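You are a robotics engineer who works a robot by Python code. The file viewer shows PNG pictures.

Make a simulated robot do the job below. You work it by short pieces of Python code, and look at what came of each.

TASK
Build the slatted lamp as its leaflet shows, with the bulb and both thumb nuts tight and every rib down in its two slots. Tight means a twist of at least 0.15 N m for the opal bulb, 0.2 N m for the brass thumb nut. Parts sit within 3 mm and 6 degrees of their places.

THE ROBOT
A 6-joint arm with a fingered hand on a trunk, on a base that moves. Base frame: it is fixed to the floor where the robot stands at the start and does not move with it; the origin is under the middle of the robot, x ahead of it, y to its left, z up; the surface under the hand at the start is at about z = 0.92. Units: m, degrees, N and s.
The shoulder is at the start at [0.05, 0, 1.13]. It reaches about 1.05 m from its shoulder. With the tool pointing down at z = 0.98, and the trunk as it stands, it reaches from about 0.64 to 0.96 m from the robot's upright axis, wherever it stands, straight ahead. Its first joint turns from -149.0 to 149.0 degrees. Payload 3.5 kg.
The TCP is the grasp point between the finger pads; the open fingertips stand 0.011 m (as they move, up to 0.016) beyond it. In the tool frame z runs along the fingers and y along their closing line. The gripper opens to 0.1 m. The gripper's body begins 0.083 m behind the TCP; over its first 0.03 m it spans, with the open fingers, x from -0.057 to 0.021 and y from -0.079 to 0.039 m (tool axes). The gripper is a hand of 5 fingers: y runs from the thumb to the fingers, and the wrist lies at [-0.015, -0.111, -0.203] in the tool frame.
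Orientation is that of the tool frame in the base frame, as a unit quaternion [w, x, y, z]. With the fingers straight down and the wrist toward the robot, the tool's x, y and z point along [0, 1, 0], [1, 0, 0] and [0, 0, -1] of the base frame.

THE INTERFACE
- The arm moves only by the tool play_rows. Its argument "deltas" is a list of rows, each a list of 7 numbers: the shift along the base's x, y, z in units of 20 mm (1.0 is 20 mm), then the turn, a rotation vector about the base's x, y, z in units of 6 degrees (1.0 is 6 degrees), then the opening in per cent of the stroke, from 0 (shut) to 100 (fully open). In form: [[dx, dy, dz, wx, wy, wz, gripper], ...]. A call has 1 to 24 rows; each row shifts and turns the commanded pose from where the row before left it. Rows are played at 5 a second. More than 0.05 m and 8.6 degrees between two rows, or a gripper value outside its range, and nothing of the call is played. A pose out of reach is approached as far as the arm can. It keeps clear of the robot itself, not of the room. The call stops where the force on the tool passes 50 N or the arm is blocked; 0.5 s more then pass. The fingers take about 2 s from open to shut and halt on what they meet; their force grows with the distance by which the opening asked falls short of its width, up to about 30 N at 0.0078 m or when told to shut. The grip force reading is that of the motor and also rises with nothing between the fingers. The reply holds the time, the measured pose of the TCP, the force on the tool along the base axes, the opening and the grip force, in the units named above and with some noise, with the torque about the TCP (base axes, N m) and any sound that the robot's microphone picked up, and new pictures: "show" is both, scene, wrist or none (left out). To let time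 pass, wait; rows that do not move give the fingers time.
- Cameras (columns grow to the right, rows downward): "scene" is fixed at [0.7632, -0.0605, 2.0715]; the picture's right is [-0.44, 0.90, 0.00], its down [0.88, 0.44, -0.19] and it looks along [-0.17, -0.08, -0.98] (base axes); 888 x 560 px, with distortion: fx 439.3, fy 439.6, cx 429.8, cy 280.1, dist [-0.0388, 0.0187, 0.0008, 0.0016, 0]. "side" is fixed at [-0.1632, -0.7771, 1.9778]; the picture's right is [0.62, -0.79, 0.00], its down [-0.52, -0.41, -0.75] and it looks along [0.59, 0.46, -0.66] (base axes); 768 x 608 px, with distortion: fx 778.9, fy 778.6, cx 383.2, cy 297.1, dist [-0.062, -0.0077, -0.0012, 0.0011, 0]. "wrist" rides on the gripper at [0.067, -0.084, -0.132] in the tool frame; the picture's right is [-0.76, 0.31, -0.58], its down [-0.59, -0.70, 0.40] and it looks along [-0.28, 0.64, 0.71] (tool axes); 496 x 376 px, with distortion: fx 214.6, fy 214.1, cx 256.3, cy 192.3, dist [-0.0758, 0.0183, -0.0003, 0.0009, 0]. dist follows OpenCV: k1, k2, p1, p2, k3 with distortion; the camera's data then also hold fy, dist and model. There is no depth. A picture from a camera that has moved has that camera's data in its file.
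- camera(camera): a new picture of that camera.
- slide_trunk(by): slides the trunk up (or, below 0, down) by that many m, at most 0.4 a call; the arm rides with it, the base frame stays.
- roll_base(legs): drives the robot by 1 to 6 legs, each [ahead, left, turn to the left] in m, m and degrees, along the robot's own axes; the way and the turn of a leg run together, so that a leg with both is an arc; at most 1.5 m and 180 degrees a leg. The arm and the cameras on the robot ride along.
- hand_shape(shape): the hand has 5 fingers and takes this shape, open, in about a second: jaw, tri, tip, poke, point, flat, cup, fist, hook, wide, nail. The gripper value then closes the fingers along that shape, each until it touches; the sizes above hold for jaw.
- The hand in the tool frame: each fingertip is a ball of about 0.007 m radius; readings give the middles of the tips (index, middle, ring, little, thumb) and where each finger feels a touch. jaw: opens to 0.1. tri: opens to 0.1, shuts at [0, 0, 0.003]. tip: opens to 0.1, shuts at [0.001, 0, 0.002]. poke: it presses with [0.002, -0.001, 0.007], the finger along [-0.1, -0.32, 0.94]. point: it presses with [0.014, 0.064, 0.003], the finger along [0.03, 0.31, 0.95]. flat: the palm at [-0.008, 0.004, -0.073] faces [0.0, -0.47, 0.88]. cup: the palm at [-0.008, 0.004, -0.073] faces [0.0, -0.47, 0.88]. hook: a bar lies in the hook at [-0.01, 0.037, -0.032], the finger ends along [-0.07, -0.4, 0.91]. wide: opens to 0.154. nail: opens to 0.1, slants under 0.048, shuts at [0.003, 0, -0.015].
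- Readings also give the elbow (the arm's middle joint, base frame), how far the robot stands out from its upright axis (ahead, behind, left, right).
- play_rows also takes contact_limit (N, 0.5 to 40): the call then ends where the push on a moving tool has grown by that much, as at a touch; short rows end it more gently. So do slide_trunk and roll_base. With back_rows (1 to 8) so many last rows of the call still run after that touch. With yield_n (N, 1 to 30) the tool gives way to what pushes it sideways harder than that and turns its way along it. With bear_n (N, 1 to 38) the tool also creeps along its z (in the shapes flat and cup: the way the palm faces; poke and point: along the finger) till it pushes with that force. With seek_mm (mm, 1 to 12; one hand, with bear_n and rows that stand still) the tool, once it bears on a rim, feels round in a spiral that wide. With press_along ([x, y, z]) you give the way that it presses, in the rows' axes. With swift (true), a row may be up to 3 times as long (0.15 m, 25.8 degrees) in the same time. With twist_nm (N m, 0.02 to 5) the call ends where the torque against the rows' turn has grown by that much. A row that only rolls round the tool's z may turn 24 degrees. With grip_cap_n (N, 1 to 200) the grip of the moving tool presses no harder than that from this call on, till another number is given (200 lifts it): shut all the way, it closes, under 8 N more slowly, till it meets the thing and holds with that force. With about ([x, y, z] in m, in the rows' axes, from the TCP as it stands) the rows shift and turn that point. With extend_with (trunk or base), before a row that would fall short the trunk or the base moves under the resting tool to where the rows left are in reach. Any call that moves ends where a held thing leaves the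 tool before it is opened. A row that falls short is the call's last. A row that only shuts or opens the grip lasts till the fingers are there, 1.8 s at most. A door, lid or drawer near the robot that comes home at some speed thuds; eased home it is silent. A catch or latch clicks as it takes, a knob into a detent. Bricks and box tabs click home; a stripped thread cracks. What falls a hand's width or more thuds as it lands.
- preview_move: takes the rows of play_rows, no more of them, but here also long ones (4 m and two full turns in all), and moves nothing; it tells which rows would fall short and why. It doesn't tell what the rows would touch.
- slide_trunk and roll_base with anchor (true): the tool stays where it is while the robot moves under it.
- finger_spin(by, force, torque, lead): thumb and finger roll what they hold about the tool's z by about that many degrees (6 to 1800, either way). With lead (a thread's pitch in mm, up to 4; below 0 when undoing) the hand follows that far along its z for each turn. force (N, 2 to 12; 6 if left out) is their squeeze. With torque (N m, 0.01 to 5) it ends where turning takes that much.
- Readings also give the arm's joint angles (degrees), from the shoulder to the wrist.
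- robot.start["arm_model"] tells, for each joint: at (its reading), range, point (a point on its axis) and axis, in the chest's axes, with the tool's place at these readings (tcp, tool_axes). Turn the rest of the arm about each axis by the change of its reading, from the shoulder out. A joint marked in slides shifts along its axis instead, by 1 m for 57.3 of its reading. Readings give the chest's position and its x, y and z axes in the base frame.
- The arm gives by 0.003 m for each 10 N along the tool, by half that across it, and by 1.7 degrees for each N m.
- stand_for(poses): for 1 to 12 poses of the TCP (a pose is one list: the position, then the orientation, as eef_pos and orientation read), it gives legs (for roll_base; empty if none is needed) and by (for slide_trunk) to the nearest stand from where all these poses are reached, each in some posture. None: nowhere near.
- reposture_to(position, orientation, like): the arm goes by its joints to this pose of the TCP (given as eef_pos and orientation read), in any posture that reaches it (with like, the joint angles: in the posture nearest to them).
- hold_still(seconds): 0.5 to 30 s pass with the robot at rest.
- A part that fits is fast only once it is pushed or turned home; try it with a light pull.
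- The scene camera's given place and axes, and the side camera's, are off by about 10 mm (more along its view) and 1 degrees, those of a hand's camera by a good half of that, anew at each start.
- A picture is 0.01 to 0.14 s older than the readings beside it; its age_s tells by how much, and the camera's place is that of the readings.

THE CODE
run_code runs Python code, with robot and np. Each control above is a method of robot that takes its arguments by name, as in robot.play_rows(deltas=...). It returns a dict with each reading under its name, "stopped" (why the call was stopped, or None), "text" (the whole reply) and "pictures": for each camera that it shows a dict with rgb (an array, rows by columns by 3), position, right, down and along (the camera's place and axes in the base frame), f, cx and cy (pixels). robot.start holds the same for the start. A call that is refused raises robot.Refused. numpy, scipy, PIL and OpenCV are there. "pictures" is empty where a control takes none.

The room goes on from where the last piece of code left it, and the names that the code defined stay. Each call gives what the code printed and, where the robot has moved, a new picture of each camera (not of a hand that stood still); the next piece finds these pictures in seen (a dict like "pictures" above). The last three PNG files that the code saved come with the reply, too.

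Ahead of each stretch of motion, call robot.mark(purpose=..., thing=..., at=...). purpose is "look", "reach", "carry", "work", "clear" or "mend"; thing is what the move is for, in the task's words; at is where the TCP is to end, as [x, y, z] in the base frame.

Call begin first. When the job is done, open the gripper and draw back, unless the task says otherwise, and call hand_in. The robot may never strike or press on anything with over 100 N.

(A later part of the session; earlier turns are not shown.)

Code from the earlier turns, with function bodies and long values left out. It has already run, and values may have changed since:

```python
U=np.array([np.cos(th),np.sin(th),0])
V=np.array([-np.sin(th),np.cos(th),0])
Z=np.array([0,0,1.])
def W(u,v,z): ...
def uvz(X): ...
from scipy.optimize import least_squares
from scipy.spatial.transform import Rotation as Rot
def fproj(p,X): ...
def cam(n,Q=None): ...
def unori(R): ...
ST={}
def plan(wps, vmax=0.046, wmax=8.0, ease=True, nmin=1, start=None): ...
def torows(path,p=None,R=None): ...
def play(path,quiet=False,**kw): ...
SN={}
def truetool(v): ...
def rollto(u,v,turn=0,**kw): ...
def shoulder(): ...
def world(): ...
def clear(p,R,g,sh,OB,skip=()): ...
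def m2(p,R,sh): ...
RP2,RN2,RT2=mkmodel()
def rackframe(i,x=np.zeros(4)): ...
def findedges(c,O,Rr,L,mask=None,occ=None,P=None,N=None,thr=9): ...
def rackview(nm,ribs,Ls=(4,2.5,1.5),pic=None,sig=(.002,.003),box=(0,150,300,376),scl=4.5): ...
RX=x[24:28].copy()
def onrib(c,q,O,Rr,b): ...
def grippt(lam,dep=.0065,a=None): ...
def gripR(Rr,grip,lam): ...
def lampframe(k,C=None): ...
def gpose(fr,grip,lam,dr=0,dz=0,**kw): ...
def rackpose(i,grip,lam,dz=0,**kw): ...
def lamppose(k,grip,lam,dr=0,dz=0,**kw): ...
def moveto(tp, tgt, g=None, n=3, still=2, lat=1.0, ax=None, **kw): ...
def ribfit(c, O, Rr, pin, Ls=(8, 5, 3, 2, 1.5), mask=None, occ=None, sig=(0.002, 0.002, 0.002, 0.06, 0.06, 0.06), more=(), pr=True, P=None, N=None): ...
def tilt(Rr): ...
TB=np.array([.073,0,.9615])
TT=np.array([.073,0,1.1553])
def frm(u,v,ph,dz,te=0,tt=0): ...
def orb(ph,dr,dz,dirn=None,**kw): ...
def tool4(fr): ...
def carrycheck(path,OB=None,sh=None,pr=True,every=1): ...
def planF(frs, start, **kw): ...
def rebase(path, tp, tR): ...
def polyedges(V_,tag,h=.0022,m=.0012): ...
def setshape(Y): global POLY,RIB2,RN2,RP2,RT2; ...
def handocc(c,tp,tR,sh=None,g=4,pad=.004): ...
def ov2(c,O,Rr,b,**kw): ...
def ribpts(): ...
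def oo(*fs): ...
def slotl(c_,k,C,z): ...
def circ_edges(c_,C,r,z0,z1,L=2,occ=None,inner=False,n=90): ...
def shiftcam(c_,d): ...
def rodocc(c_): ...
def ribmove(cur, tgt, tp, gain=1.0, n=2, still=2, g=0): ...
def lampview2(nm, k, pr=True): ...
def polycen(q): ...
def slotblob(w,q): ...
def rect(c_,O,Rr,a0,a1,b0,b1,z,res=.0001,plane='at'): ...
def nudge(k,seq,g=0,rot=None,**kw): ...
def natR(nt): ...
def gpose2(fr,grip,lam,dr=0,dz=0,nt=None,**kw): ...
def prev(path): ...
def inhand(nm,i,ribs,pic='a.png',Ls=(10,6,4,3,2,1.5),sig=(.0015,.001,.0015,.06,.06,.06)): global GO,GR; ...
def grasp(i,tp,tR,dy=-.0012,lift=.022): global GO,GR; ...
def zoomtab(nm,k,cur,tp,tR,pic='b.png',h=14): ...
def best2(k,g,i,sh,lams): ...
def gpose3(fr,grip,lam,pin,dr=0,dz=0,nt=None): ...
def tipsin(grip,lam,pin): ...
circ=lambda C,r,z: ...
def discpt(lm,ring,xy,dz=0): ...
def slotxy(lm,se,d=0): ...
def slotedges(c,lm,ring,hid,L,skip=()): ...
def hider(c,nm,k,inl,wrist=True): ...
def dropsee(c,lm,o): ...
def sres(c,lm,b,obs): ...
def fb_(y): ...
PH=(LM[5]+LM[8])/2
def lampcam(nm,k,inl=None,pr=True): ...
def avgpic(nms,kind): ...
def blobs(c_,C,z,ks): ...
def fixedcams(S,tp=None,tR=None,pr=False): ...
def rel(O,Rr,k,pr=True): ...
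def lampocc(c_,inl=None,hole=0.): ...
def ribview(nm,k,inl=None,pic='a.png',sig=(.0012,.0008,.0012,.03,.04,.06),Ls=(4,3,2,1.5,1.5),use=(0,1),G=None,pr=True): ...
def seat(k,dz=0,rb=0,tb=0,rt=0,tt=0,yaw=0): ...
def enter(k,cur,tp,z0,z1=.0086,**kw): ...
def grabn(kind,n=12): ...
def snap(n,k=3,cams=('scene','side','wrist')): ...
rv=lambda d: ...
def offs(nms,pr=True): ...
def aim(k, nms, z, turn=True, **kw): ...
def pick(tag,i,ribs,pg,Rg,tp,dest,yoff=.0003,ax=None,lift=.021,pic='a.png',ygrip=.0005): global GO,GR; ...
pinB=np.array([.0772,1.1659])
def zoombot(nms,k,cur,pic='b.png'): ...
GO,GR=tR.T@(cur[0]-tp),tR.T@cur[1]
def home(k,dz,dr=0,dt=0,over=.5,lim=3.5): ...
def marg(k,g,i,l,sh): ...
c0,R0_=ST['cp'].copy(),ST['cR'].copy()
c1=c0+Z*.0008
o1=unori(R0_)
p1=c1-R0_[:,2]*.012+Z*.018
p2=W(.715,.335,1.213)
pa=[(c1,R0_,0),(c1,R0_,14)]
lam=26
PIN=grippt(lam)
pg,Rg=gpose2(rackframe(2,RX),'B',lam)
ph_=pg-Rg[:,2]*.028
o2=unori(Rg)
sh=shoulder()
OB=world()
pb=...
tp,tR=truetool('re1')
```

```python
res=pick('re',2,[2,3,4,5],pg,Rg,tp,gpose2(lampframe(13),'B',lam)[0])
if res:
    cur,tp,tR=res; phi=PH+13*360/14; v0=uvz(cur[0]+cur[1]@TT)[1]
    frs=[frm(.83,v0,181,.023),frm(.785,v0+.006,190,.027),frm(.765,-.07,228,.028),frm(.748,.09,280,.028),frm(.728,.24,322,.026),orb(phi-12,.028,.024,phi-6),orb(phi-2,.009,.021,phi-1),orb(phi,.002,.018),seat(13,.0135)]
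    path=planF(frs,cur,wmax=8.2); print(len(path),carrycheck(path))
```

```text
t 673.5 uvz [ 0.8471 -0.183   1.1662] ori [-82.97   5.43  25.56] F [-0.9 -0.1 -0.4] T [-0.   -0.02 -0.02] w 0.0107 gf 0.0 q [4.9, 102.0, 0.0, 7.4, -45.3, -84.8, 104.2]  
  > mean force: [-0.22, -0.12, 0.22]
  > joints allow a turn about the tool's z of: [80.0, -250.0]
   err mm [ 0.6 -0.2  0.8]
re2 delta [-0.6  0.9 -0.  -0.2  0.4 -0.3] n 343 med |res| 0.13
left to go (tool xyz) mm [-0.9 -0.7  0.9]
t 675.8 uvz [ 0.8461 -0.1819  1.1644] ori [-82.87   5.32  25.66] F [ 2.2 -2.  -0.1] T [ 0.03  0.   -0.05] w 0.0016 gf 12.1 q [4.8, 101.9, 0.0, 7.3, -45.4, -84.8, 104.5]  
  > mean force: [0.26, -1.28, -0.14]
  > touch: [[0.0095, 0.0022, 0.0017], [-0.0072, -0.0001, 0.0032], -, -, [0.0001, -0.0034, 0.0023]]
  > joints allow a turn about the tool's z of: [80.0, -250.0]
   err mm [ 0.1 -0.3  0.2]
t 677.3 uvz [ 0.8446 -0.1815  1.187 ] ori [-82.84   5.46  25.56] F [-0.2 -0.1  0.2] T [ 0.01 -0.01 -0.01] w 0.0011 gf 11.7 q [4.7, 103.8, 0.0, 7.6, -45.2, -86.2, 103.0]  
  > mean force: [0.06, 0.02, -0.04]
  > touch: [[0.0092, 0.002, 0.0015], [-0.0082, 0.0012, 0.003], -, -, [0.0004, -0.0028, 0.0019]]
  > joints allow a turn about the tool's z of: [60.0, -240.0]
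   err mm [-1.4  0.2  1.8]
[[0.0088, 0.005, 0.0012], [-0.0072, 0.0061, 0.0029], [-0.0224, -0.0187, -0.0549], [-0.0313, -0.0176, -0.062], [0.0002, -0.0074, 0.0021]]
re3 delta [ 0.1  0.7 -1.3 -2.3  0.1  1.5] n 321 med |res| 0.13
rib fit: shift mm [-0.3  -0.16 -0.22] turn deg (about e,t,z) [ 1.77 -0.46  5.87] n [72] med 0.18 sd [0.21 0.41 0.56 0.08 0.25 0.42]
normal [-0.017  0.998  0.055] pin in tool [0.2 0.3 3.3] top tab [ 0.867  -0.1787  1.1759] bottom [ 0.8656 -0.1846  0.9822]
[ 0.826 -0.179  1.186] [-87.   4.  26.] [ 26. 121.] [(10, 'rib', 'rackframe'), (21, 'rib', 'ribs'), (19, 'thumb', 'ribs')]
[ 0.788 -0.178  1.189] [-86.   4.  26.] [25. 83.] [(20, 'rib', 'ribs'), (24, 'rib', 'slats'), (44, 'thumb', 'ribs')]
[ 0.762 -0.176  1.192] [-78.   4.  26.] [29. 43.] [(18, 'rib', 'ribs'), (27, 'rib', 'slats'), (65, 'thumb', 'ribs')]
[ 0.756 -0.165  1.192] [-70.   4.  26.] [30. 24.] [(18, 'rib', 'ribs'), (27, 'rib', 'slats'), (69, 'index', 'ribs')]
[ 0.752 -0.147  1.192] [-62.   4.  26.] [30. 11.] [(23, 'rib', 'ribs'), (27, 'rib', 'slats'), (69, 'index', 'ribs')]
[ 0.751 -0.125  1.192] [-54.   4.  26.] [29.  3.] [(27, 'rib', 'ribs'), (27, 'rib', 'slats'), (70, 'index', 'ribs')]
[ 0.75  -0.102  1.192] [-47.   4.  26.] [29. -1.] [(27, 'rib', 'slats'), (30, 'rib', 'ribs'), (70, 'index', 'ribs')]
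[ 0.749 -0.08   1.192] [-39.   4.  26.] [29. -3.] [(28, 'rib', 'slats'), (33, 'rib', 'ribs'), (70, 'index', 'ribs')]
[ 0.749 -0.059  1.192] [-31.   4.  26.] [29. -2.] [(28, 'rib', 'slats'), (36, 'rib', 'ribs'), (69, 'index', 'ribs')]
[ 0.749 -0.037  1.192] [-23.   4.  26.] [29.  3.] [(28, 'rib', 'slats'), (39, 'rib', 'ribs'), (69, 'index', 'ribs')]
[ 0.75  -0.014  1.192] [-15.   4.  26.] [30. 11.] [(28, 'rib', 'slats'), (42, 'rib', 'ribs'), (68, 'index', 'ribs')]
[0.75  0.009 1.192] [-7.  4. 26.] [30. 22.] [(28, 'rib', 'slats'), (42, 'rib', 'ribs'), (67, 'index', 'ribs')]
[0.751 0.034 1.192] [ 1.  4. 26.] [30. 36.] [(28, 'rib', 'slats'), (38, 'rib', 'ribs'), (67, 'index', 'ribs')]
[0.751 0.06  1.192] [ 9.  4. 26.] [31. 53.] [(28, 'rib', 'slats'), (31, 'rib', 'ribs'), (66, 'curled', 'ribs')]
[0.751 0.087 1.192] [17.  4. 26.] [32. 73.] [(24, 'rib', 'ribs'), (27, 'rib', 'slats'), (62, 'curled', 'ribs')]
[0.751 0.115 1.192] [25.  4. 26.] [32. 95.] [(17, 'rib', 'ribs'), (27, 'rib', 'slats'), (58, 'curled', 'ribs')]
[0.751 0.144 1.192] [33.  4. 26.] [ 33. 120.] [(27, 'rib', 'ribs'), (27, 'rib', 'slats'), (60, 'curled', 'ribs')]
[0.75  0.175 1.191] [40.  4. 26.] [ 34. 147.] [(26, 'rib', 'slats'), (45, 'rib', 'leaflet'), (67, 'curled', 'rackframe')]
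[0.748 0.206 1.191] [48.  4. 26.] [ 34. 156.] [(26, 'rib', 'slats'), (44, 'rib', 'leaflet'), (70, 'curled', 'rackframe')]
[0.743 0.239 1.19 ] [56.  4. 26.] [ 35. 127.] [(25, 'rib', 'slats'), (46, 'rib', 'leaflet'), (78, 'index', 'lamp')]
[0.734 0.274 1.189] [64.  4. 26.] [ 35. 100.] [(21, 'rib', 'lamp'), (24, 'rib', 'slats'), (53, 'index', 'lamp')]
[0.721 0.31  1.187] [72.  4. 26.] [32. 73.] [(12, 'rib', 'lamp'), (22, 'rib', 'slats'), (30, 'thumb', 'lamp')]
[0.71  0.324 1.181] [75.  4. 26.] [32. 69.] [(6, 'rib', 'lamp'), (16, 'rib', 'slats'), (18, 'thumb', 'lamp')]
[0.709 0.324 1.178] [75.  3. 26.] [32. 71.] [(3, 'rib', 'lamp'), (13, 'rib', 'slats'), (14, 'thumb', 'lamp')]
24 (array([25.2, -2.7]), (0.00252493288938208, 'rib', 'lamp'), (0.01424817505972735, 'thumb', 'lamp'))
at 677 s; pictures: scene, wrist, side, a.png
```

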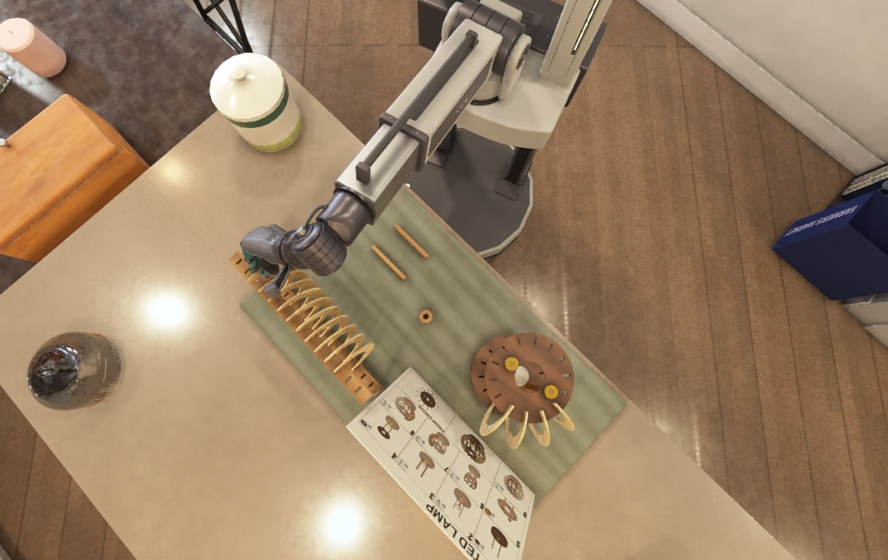

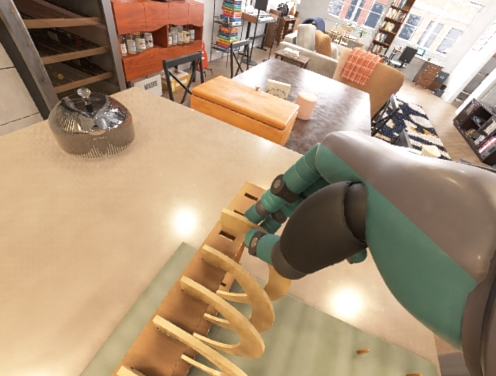

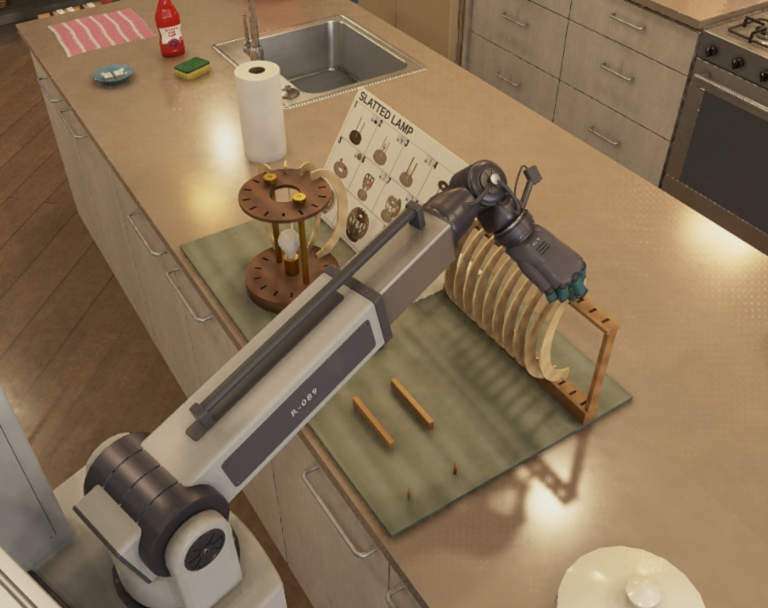

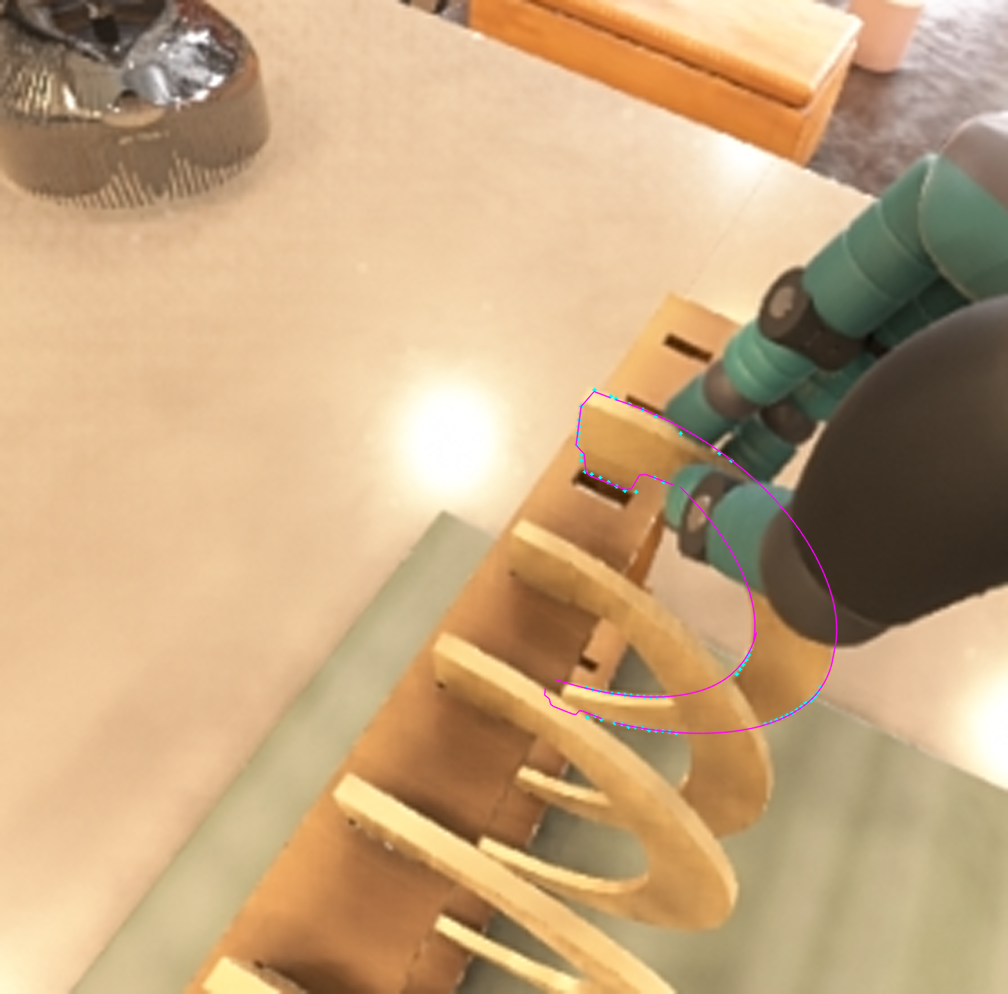

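```python
frs=[frm(.83,v0,183,.023),frm(.787,v0+.004,192,.029),frm(.772,-.07,230,.036),frm(.74,.09,281,.03),frm(.722,.24,322,.026),orb(phi-12,.028,.024,phi-6),orb(phi-2,.009,.021,phi-1),orb(phi,.002,.018),seat(13,.0135)]
path=planF(frs,cur,wmax=8.2); print(len(path),carrycheck(path,pr=False))
def carry(path,tp,tR,off):
    # the aim's offset goes over from the present one to the one expected at the lamp
    n=len(path); d0=ST['cp']-tp; dR=Rot.from_matrix(ST['cR']@tR.T).as_rotvec(); p=[]
    for j,(a,b,g) in enumerate(path):
        f=np.clip((j-3)/max(n-8,1),0,1); p.append((a+d0*(1-f)-off*f,Rot.from_rotvec(dR*(1-f)).as_matrix()@b,g))
    if (len(p)+1)%24>1 and len(p)%24: p+=[p[-1]]*2
    out=robot.preview_move(deltas=torows(p[:24]))
    if not out['text'].startswith('every row'): print(out['text']); return None
    return play(p)
r=carry(path,tp,tR,W(1,1.3,-.7)*1e-3)
if r: snap('re5'); cur,tp,tR=ribview('re5',13,Ls=(7,5,3,2,1.5,1.5)); offs(['re5']); print(r['fingertips'])
```

```text
23 (array([26.9,  5. ]), (0.00252493288938208, 'rib', 'lamp'), (0.01424817505972735, 'thumb', 'lamp'))
t 682.8 uvz [0.7053 0.3231 1.1795] ori [74.58  3.57 25.77] F [ 0.3 -0.5 -0.1] T [0.03 0.   0.  ] w 0.0015 gf 12.0 q [-13.3, 101.2, 0.0, 14.8, 43.5, -83.0, -30.7]  
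  > touch: [[0.0085, 0.0007, 0.0021], [-0.0091, 0.0013, 0.0034], -, -, [-0.0004, -0.0025, 0.0019]]
  > joints allow a turn about the tool's z of: [120.0, -30.0]
   err mm [-2.4  0.4  0.7]
re5 delta [ 1.8 -1.9  1.5  1.   2.7  4.4] sd [0.22 0.16 0.15 0.52 0.95 0.63] n [65, 51] med 0.09
 prior   bottom (r,t,z) mm [-1.46 -0.1  15.26]  top [-1.91  0.17 15.4 ]  rot (e,t,z) [-0.19 -0.32  0.22]
rib fit: shift mm [ 0.35 -1.2   1.32] turn deg (about e,t,z) [ 0.34  0.49 -0.5 ] n [112, 36, 10] med 0.15 sd [0.12 0.22 0.4  0.05 0.08 0.21]
   bottom (r,t,z) mm [-2.9   0.12 16.76]  top [-1.7  -0.76 16.9 ]  rot (e,t,z) [ 0.15  0.17 -0.28]
 off re5 [-0.82  2.15  1.11] [-0.11 -0.1   0.22]
[[0.0088, 0.005, 0.0012], [-0.0087, 0.0059, 0.0031], [-0.0224, -0.0187, -0.0549], [-0.0313, -0.0176, -0.062], [0.0002, -0.0074, 0.0021]]
at 683 s; pictures: scene, wrist, side, a.png
```

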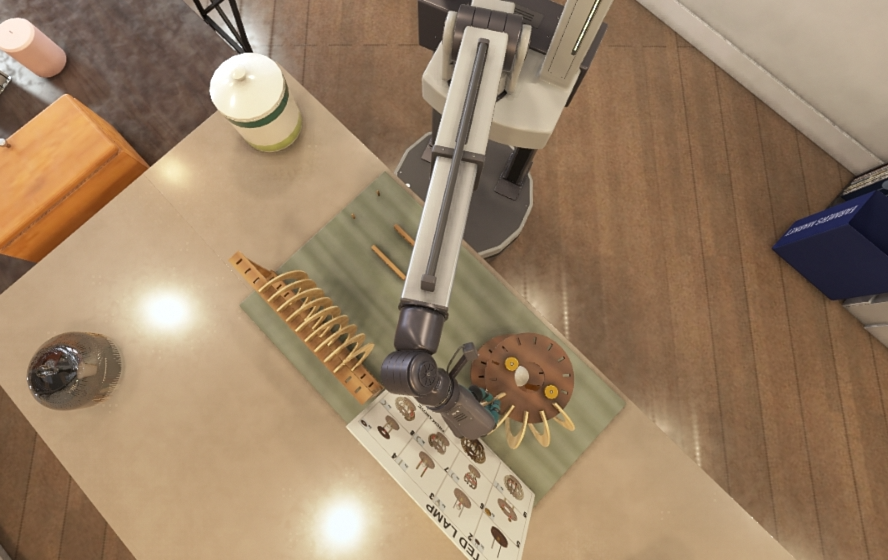

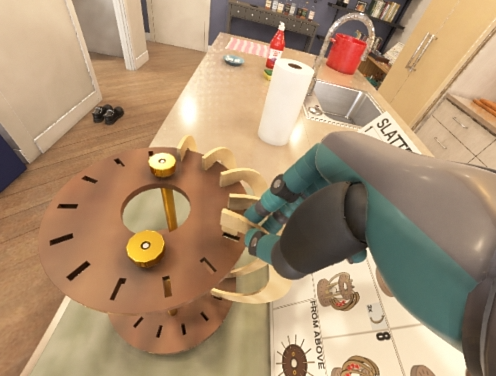

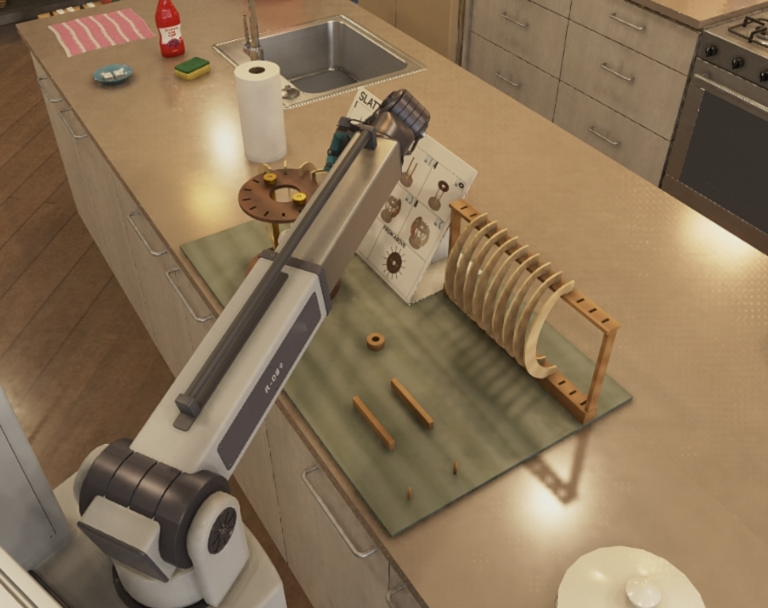

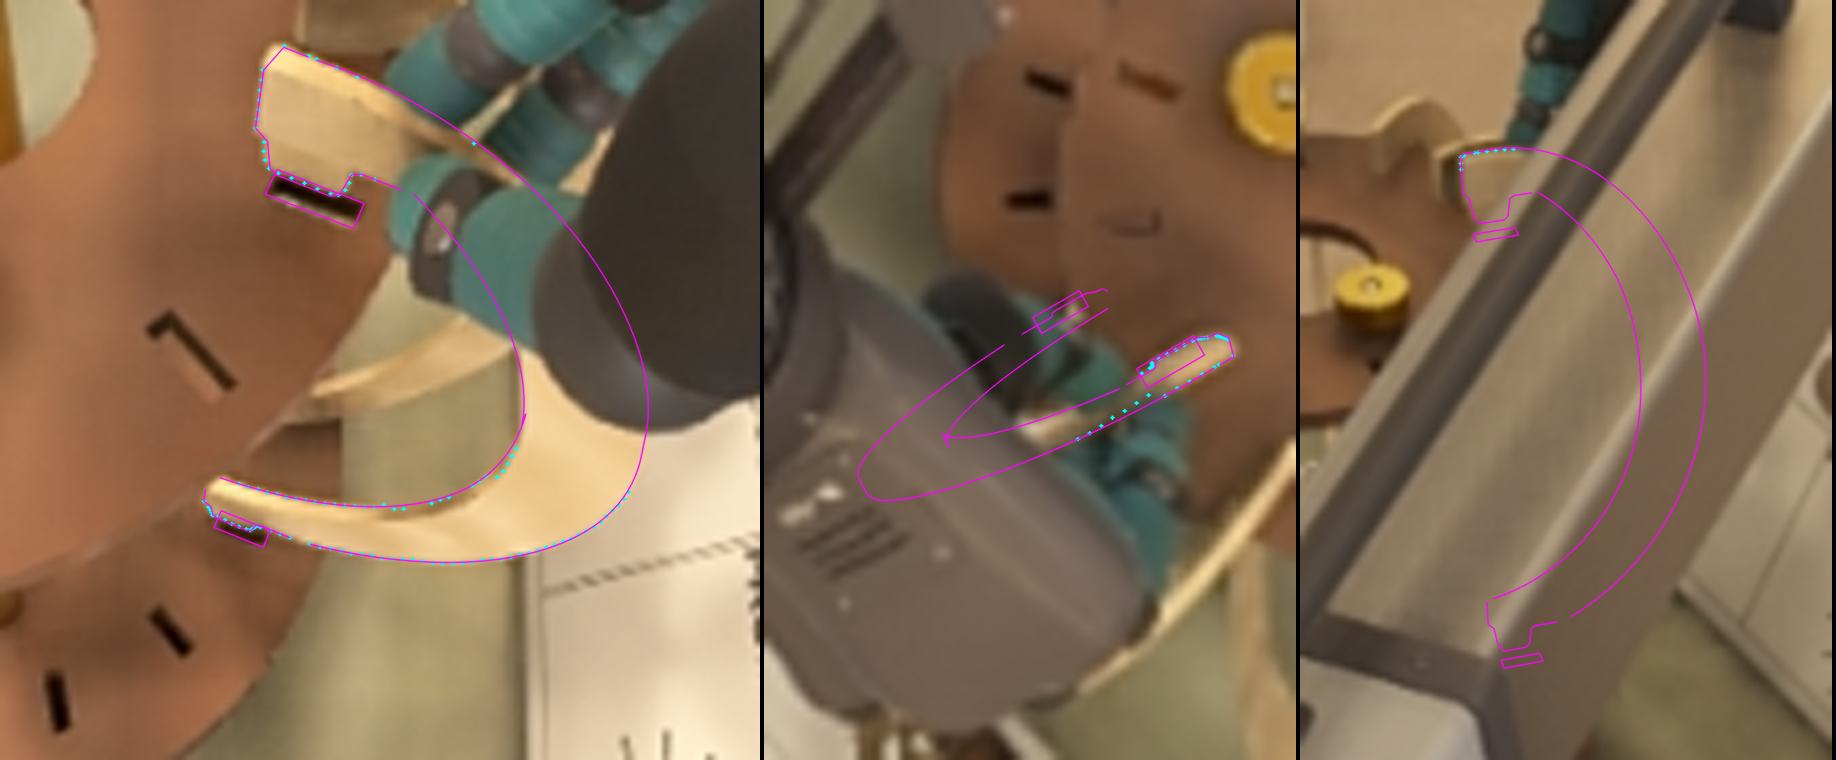

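```python
def ribfit(c,O,Rr,pin,Ls=(8,5,3,2,1.5),mask=None,occ=None,sig=(.002,.002,.002,.06,.06,.06),more=(),pr=True,P=None,N=None,sb=.3,notab=False):
    nc=1+len(more); x=np.zeros(6+nc); pin=np.array([pin[0],0,pin[1]]); X0=O+Rr@pin
    def un_(y): R_=Rr@Rot.from_rotvec(y[3:6]).as_matrix(); return X0+Rr@y[:3]-R_@pin,R_
    cams=[(c,mask,occ,.35,9)]+[(a,b,d,.5,1.5) for a,b,d in more]; tab=((RT2=='t')&(RP2[:,1]<1.1485))|((RT2=='b')&(RP2[:,1]<.9555))
    for L in Ls:
        O_,R_=un_(x); DD=[findedges(cc_,O_,R_,min(L,Lm),m_,o_,P,N) if (L<=3 or j==0) else None for j,(cc_,m_,o_,_,Lm) in enumerate(cams)]; SG=[]
        for j,(cm,d) in enumerate(zip(cams,DD)):
            if d is None or not len(d[0]): SG.append(None); continue
            X=O_+d[1]@R_.T; n3=np.c_[RN2[d[0],0],0*d[0],RN2[d[0],1]]@R_.T; SG.append(np.sign(((fproj(cm[0],X+n3*.001)-fproj(cm[0],X))*d[3]).sum(1)))
            if notab: d[4][tab[d[0]]]*=.05
        def f(y):
            O_,R_=un_(y); return np.r_[np.concatenate([(((fproj(cm[0],O_+d[1]@R_.T)-d[2])*d[3]).sum(1)+y[6+j]*SG[j])*d[4]/cm[3]/max(1,L/2) for j,(cm,d) in enumerate(zip(cams,DD)) if SG[j] is not None]),y[:6]/np.array(sig)*2,y[6:]/sb]
        so=least_squares(f,x,x_scale=[1e-3]*3+[1e-2]*3+[.1]*nc,loss='cauchy'); x=so.x
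    O_,R_=un_(x); d=DD[0]; e=((fproj(c,O_+d[1]@R_.T)-d[2])*d[3]).sum(1)+x[6]*SG[0]; cov=np.linalg.pinv(so.jac.T@so.jac)
    RES.update(idx=d[0],e=-e*SG[0],w=d[4])
    if pr: print('rib fit: shift mm',(x[:3]*1e3).round(2),'turn',np.degrees(x[3:6]).round(2),'bias px',x[6:].round(2),'n',[len(d[0]) for d in DD if d is not None],'med %.2f'%np.median(np.abs(e)),'sd',(np.sqrt(np.diag(cov))[:6]*[1e3,1e3,1e3,57,57,57]).round(2))
    return O_,R_,DD
RES={}; _rf=ribfit; Gs=(GO,GR,PIN)
tests=[('ra7',3,[],.010,grippt(30),'touch'),('ra10',3,[],.0085,grippt(30),'in'),('ra12',3,[],0,grippt(30),'seat'),('rb6',2,[3],.0085,grippt(22),'in'),('rb7',2,[3],0,grippt(22),'seat'),('rc7',1,[3,2],.010,pinB,'touch'),('rc10',1,[3,2],.008,pinB,'in'),('rc11',1,[3,2],0,pinB,'seat'),('rd8',0,[3,2,1],.010,pinB,'touch'),('rd10',0,[3,2,1],.009,pinB,'in'),('rd11',0,[3,2,1],0,pinB,'seat')]
sh1=W(.1571,.0107,1.2065)
for nt in(False,True):
    ribfit=lambda *a,**k:_rf(*a,notab=nt,**k); print('notab',nt)
    for nm,k,inl,dz,pin,what in tests:
        SN[nm].setdefault('sh',sh1); PIN=pin; tp_,tR_=truetool(nm); O,Rr=seat(k,dz,**({'rb':-7,'tb':-4} if nm=='ra7' else {'tb':-2} if nm=='rc7' else {'yaw':2.6} if nm=='rb7' else {})); GO,GR=tR_.T@(O-tp_),tR_.T@Rr; print(nm,what,end=''); ribview(nm,k,inl,pic=None,pr=False,sig=(.003,.003,.003,.06,.06,.06))
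    GO,GR,PIN=Gs; print('re5',end=''); ribview('re5',13,pic=None,sig=(.003,.003,.003,.06,.06,.06),Ls=(7,5,3,2,1.5,1.5))
ribfit=_rf
```

```text
notab False
ra7 touch   bottom (r,t,z) mm [-8.38 -4.41 10.21]  top [-0.43  0.43 10.09]  rot (e,t,z) [-1.57  2.51  0.79]
ra10 in   bottom (r,t,z) mm [-0.38 -0.32  8.42]  top [-0.93 -0.54  8.56]  rot (e,t,z) [-0.09 -0.01  0.41]
ra12 seat   bottom (r,t,z) mm [ 0.38 -0.31  0.09]  top [-0.28  0.1   0.22]  rot (e,t,z) [-0.28 -0.04  0.99]
rb6 in   bottom (r,t,z) mm [-0.3   0.58  8.89]  top [-1.12 -0.25  9.03]  rot (e,t,z) [ 0.04 -0.18  0.24]
rb7 seat   bottom (r,t,z) mm [-0.32  0.   -0.02]  top [0.56 0.13 0.11]  rot (e,t,z) [-0.24  0.33  2.79]
rc7 touch   bottom (r,t,z) mm [ 0.2  -1.91 10.61]  top [-0.68 -0.35 10.73]  rot (e,t,z) [-0.68 -0.29 -0.13]
rc10 in   bottom (r,t,z) mm [ 0.1  -0.01  8.28]  top [-0.19  0.19  8.42]  rot (e,t,z) [-0.28 -0.11 -0.19]
rc11 seat   bottom (r,t,z) mm [ 1.82 -0.3   0.65]  top [-0.55 -0.24  0.77]  rot (e,t,z) [-0.24 -0.73  0.18]
rd8 touch   bottom (r,t,z) mm [-1.7   0.7  10.59]  top [ 0.35 -0.02 10.72]  rot (e,t,z) [ 0.03  0.48 -0.77]
rd10 in   bottom (r,t,z) mm [-0.36  0.07  9.32]  top [-0.48 -0.22  9.46]  rot (e,t,z) [-0.09 -0.16 -1.15]
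rd11 seat   bottom (r,t,z) mm [ 2.59  1.06 -0.21]  top [-1.01 -0.94 -0.12]  rot (e,t,z) [ 0.42 -1.18 -0.83]
re5re5 delta [ 1.8 -1.9  1.5  1.   2.7  4.4] sd [0.22 0.16 0.15 0.52 0.95 0.63] n [65, 51] med 0.09
 prior   bottom (r,t,z) mm [-1.46 -0.1  15.26]  top [-1.91  0.17 15.4 ]  rot (e,t,z) [-0.19 -0.32  0.22]
rib fit: shift mm [ 0.35 -1.34  1.62] turn [ 0.35  0.5  -0.53] bias px [-0.05 -0.09 -0.19] n [111, 36, 10] med 0.14 sd [0.12 0.22 0.42 0.05 0.09 0.21]
   bottom (r,t,z) mm [-2.96  0.03 17.06]  top [-1.7  -0.88 17.2 ]  rot (e,t,z) [ 0.16  0.18 -0.31]
notab True
ra7 touch   bottom (r,t,z) mm [-8.4  -4.27 10.32]  top [-0.4   0.58 10.2 ]  rot (e,t,z) [-1.58  2.52  0.68]
ra10 in   bottom (r,t,z) mm [-0.48 -0.33  8.41]  top [-0.83 -0.51  8.55]  rot (e,t,z) [-0.1   0.05  0.42]
ra12 seat   bottom (r,t,z) mm [ 0.22 -0.32  0.05]  top [-0.14  0.13  0.19]  rot (e,t,z) [-0.29  0.05  1.  ]
rb6 in   bottom (r,t,z) mm [-0.4   0.59  8.9 ]  top [-1.02 -0.21  9.04]  rot (e,t,z) [ 0.03 -0.12  0.24]
rb7 seat   bottom (r,t,z) mm [-0.43 -0.03 -0.08]  top [0.64 0.13 0.05]  rot (e,t,z) [-0.24  0.39  2.79]
rc7 touch   bottom (r,t,z) mm [ 0.36 -1.9   9.55]  top [-0.49 -0.7   9.68]  rot (e,t,z) [-0.57 -0.28  0.38]
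rc10 in   bottom (r,t,z) mm [0.73 0.42 7.01]  top [-0.04  0.03  7.15]  rot (e,t,z) [-0.1  -0.26  0.04]
rc11 seat   bottom (r,t,z) mm [ 1.82 -0.3   0.65]  top [-0.55 -0.24  0.77]  rot (e,t,z) [-0.24 -0.73  0.18]
rd8 touch   bottom (r,t,z) mm [-1.66  0.66 10.16]  top [ 0.5  -0.42 10.29]  rot (e,t,z) [ 0.14  0.52 -0.39]
rd10 in   bottom (r,t,z) mm [-0.27  0.28  8.55]  top [-0.2  -0.71  8.69]  rot (e,t,z) [ 0.11 -0.1  -0.76]
rd11 seat   bottom (r,t,z) mm [ 2.59  1.06 -0.21]  top [-1.01 -0.94 -0.12]  rot (e,t,z) [ 0.42 -1.18 -0.83]
re5re5 delta [ 1.8 -1.9  1.5  1.   2.7  4.4] sd [0.22 0.16 0.15 0.52 0.95 0.63] n [65, 51] med 0.09
 prior   bottom (r,t,z) mm [-1.46 -0.1  15.26]  top [-1.91  0.17 15.4 ]  rot (e,t,z) [-0.19 -0.32  0.22]
rib fit: shift mm [ 0.4 -1.3  1.4] turn [ 0.35  0.49 -0.33] bias px [ 0.  -0.1 -0.1] n [110, 36, 10] med 0.13 sd [0.14 0.24 0.44 0.06 0.09 0.24]
   bottom (r,t,z) mm [-2.85  0.   16.84]  top [-1.64 -0.91 16.98]  rot (e,t,z) [ 0.16  0.17 -0.11]
at 683 s; pictures: none, as the robot has not moved
```

```python
def pose2(t,b,e):
    z=(t-b)/np.linalg.norm(t-b); e=e-z*(e@z); e/=np.linalg.norm(e); Rr=np.array([e,np.cross(z,e),z]).T; return t-Rr@TT,Rr
def slide(cur,c,dz):
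    O,Rr=cur; t,b=O+Rr@TT,O+Rr@TB; f=lambda X:X+(X-c['position'])*dz/(X-c['position'])[2]; return pose2(f(t),f(b),Rr[:,0])
def planey(cur,tp,tR):
    n=tR.T@cur[1][:,1]; o=tR.T@(cur[0]-tp); return (n@o-n[2]*.003)/n[1]
def settle(nm,k,cur,tp,tR,wgt=.75,ytgt=None):
    global GO,GR
    F=np.array(SN[nm]['r']['fingertips']); yt=((F[0,1]+F[1,1])/2+F[4,1])/2+.00055 if ytgt is None else ytgt; y0=planey(cur,tp,tR); c=cam(nm); y1=planey(slide(cur,c,.001),tp,tR)
    dz=wgt*(yt-y0)/(y1-y0)*.001; cur=slide(cur,c,dz); print(' plane y fit %.2f fingers %.2f -> dz %.2f'%(y0*1e3,yt*1e3,dz*1e3),end=''); rel(*cur,k); GO,GR=tR.T@(cur[0]-tp),tR.T@cur[1]; return cur
cur,tp,tR=ribview('re5',13,pic=None,Ls=(7,5,3,2,1.5,1.5),pr=False); cur=settle('re5',13,cur,tp,tR)
c0,Rc=aim(13,['re5'],.0117); print((uvz(c0-ST['cp'])*1e3).round(2),np.degrees(uvz(Rot.from_matrix(Rc@ST['cR'].T).as_rotvec())).round(2))
r=play([((c0+ST['cp'])/2+Z*.001,Rc,0)]+[(c0,Rc,0)]*3); snap('re6'); cur,tp,tR=ribview('re6',13); cur=settle('re6',13,cur,tp,tR); offs(['re6']); print(r['fingertips'])
```

```text
bottom (r,t,z) mm [-2.92  0.06 16.95]  top [-1.72 -0.82 17.09]  rot (e,t,z) [ 0.15  0.17 -0.3 ]
 plane y fit -0.91 fingers -0.43 -> dz -0.58   bottom (r,t,z) mm [-2.95  0.21 16.37]  top [-1.79 -0.47 16.51]  rot (e,t,z) [ 0.09  0.16 -0.3 ]
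 off re5 [-0.82  2.15  1.11] [-0.11 -0.1   0.22]
[ 1.82  0.12 -4.53] [-0.29 -0.27  0.3 ]
t 683.7 uvz [0.7081 0.3226 1.1741] ori [74.28  3.27 25.34] F [-0.3  0.5 -0.4] T [-0.04  0.02 -0.02] w 0.0015 gf 12.1 q [-13.4, 100.9, 0.0, 14.9, 43.0, -82.8, -31.0]  
  > mean force: [0.04, -0.4, -0.18]
  > touch: [[0.0083, 0.0009, 0.0023], [-0.0089, 0.0011, 0.0028], -, -, [-0.0003, -0.003, 0.0016]]
  > joints allow a turn about the tool's z of: [120.0, -30.0]
   err mm [-1.4 -0.2 -0.1]
re6 delta [ 1.1 -2.3  0.6 -0.8  2.6  4.1] sd [0.2  0.15 0.15 0.5  0.94 0.67] n [65, 51] med 0.10
 prior   bottom (r,t,z) mm [ 1.52 -0.66 11.69]  top [ 0.97 -0.47 11.83]  rot (e,t,z) [-0.16 -0.35 -0.31]
rib fit: shift mm [ 0.09 -0.43  0.63] turn [ 0.07 -0.02 -0.  ] bias px [-0.01 -0.09  0.  ] n [114, 37, 8] med 0.15 sd [0.13 0.22 0.42 0.06 0.07 0.25]
   bottom (r,t,z) mm [ 1.67 -0.82 12.32]  top [ 1.06 -0.88 12.46]  rot (e,t,z) [-0.09 -0.37 -0.31]
 plane y fit -0.97 fingers -0.43 -> dz -0.65   bottom (r,t,z) mm [ 1.65 -0.65 11.67]  top [ 0.99 -0.48 11.8 ]  rot (e,t,z) [-0.16 -0.38 -0.31]
 off re6 [-0.11  1.36  1.16] [-0.21 -0.24 -0.08]
[[0.0088, 0.005, 0.0012], [-0.0087, 0.0059, 0.0031], [-0.0224, -0.0187, -0.0549], [-0.0313, -0.0176, -0.062], [0.0002, -0.0074, 0.0021]]
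at 684 s; pictures: scene, wrist, side, a.png
```

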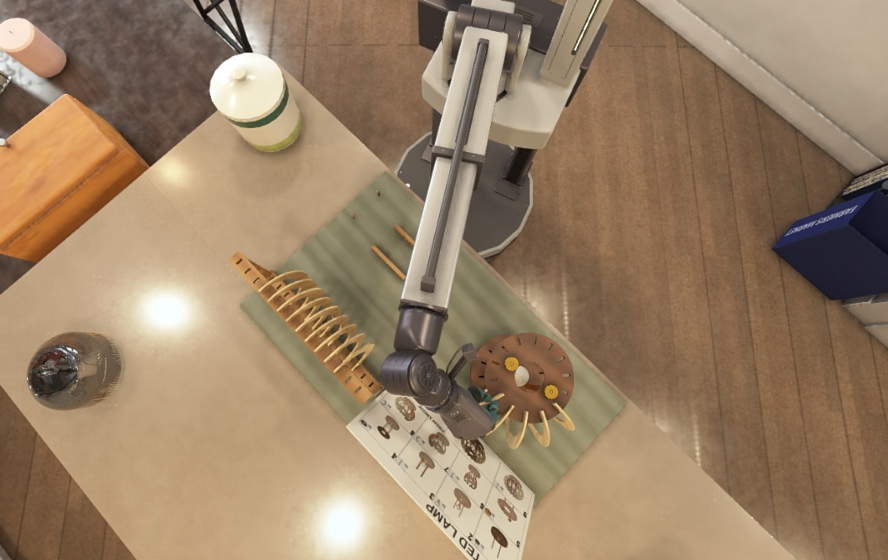

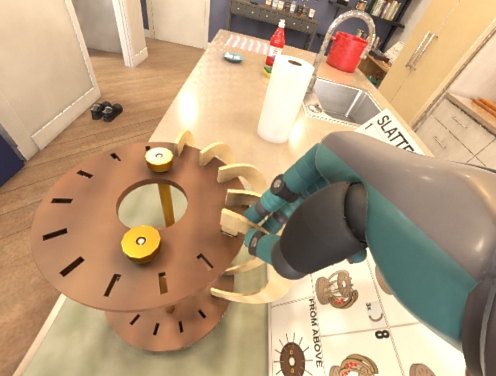

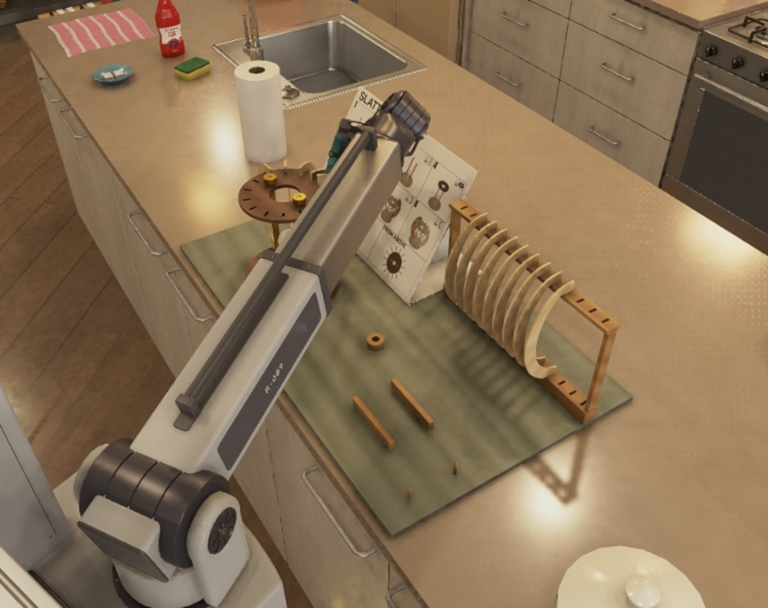

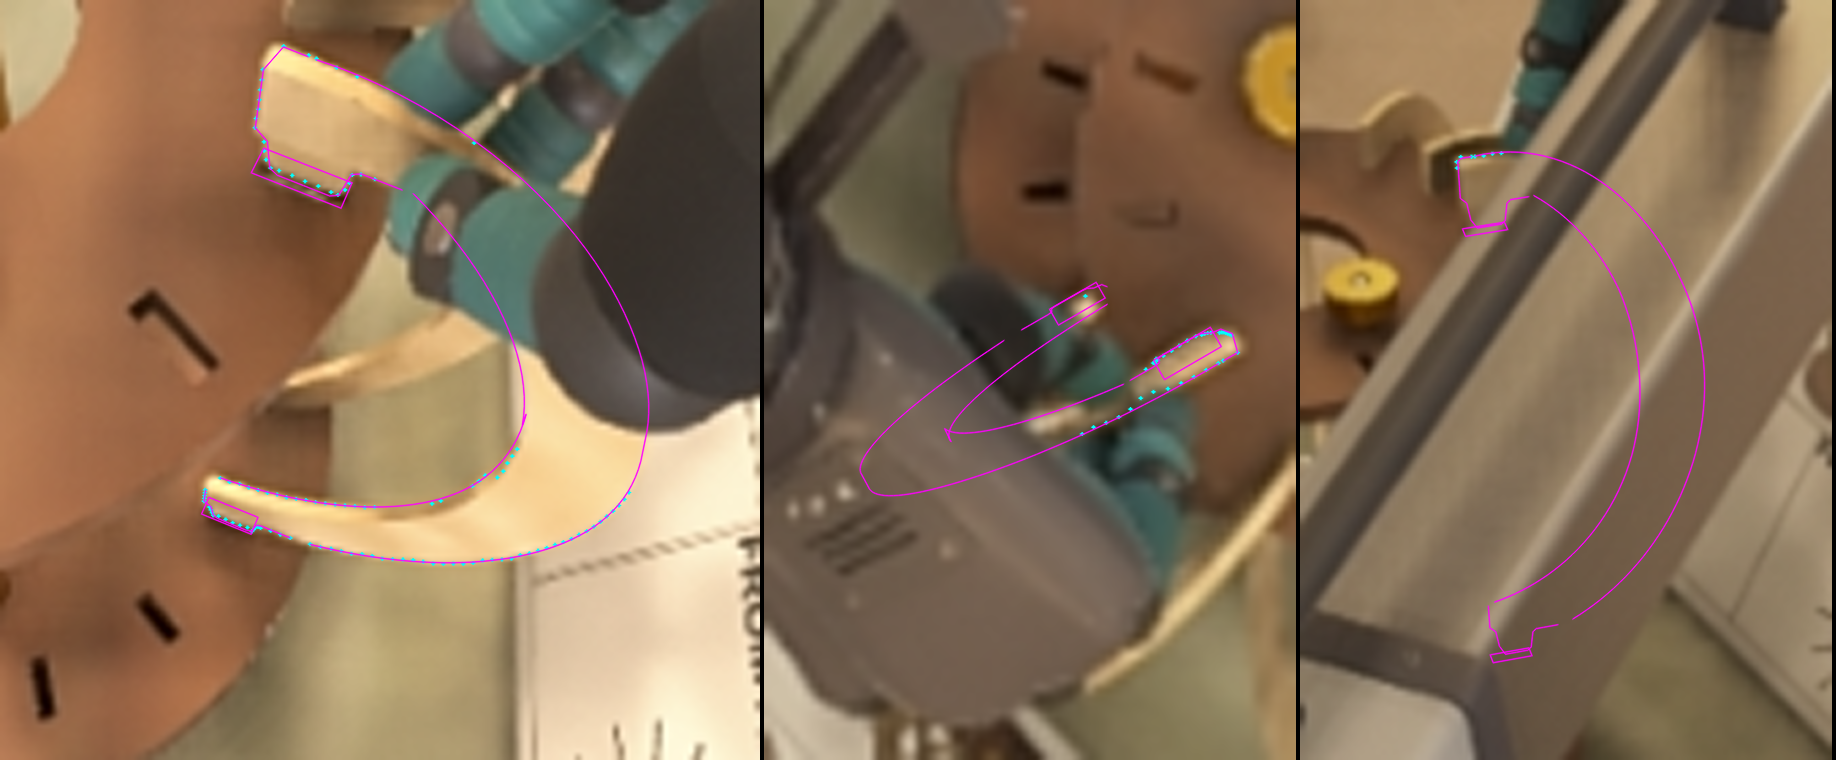

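```python
def enter(k,nms,z0=.0114,z1=.0086,**kw):
    c0,Rc=aim(k,nms,z0,turn=False,**kw); print(' shift',(lampframe(k)[1].T@(c0-ST['cp'])*1e3).round(2)); d=z0-z1
    return play([(c0,Rc,0)]*2+[(c0-Z*d*f,Rc,0) for f in(.5,1,1,1)])
def look(nm,k,pic='a.png',**kw):
    snap(nm); cur,tp,tR=ribview(nm,k,pic=pic,**kw); cur=settle(nm,k,cur,tp,tR); offs([nm]); return cur,tp,tR
r=enter(13,['re5','re6','re6']); cur,tp,tR=look('re7',13)
```

```text
off re5 [-0.82  2.15  1.11] [-0.11 -0.1   0.22]
 off re6 [-0.11  1.36  1.16] [-0.21 -0.24 -0.08]
 off re6 [-0.11  1.36  1.16] [-0.21 -0.24 -0.08]
 share (r,t) mm top [-0.33  0.08]
 shift [-0.99  0.37 -0.25]
t 685.0 uvz [0.709  0.3224 1.175 ] ori [74.42  3.41 25.38] F [0.8 0.9 4.3] T [-0.    0.01  0.05] w 0.0014 gf 12.2 q [-13.4, 100.8, 0.0, 14.8, 43.0, -82.6, -31.1]  
  > mean force: [1.05, -0.33, 5.23]
  > touch: [[0.0076, 0.0014, 0.002], [-0.0091, 0.0007, 0.003], -, -, [-0.0008, -0.0035, 0.0021]]
  > joints allow a turn about the tool's z of: [120.0, -30.0]
   err mm [ 0.3 -1.1  3.8]
re7 delta [ 0.9 -2.  -1.   1.1  4.7  3.7] sd [0.2  0.15 0.15 0.53 0.92 0.61] n [65, 52] med 0.09
 prior   bottom (r,t,z) mm [ 0.76 -0.44 10.49]  top [ 0.07 -0.5  10.63]  rot (e,t,z) [-0.09 -0.39 -0.31]
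rib fit: shift mm [ 0.28 -0.2   0.73] turn [0.48 1.1  1.23] bias px [ 0.01 -0.09 -0.01] n [114, 35, 8] med 0.16 sd [0.12 0.21 0.42 0.05 0.07 0.23]
   bottom (r,t,z) mm [-2.97  0.65 11.64]  top [ 0.06 -1.03 11.76]  rot (e,t,z) [0.39 0.7  0.92]
 plane y fit -0.75 fingers -0.43 -> dz -0.39   bottom (r,t,z) mm [-2.99  0.75 11.25]  top [ 0.02 -0.79 11.37]  rot (e,t,z) [0.35 0.7  0.92]
 off re7 [-0.16  0.95  3.03] [-0.15 -0.27 -0.08]
at 685 s; pictures: scene, wrist, side, a.png
```

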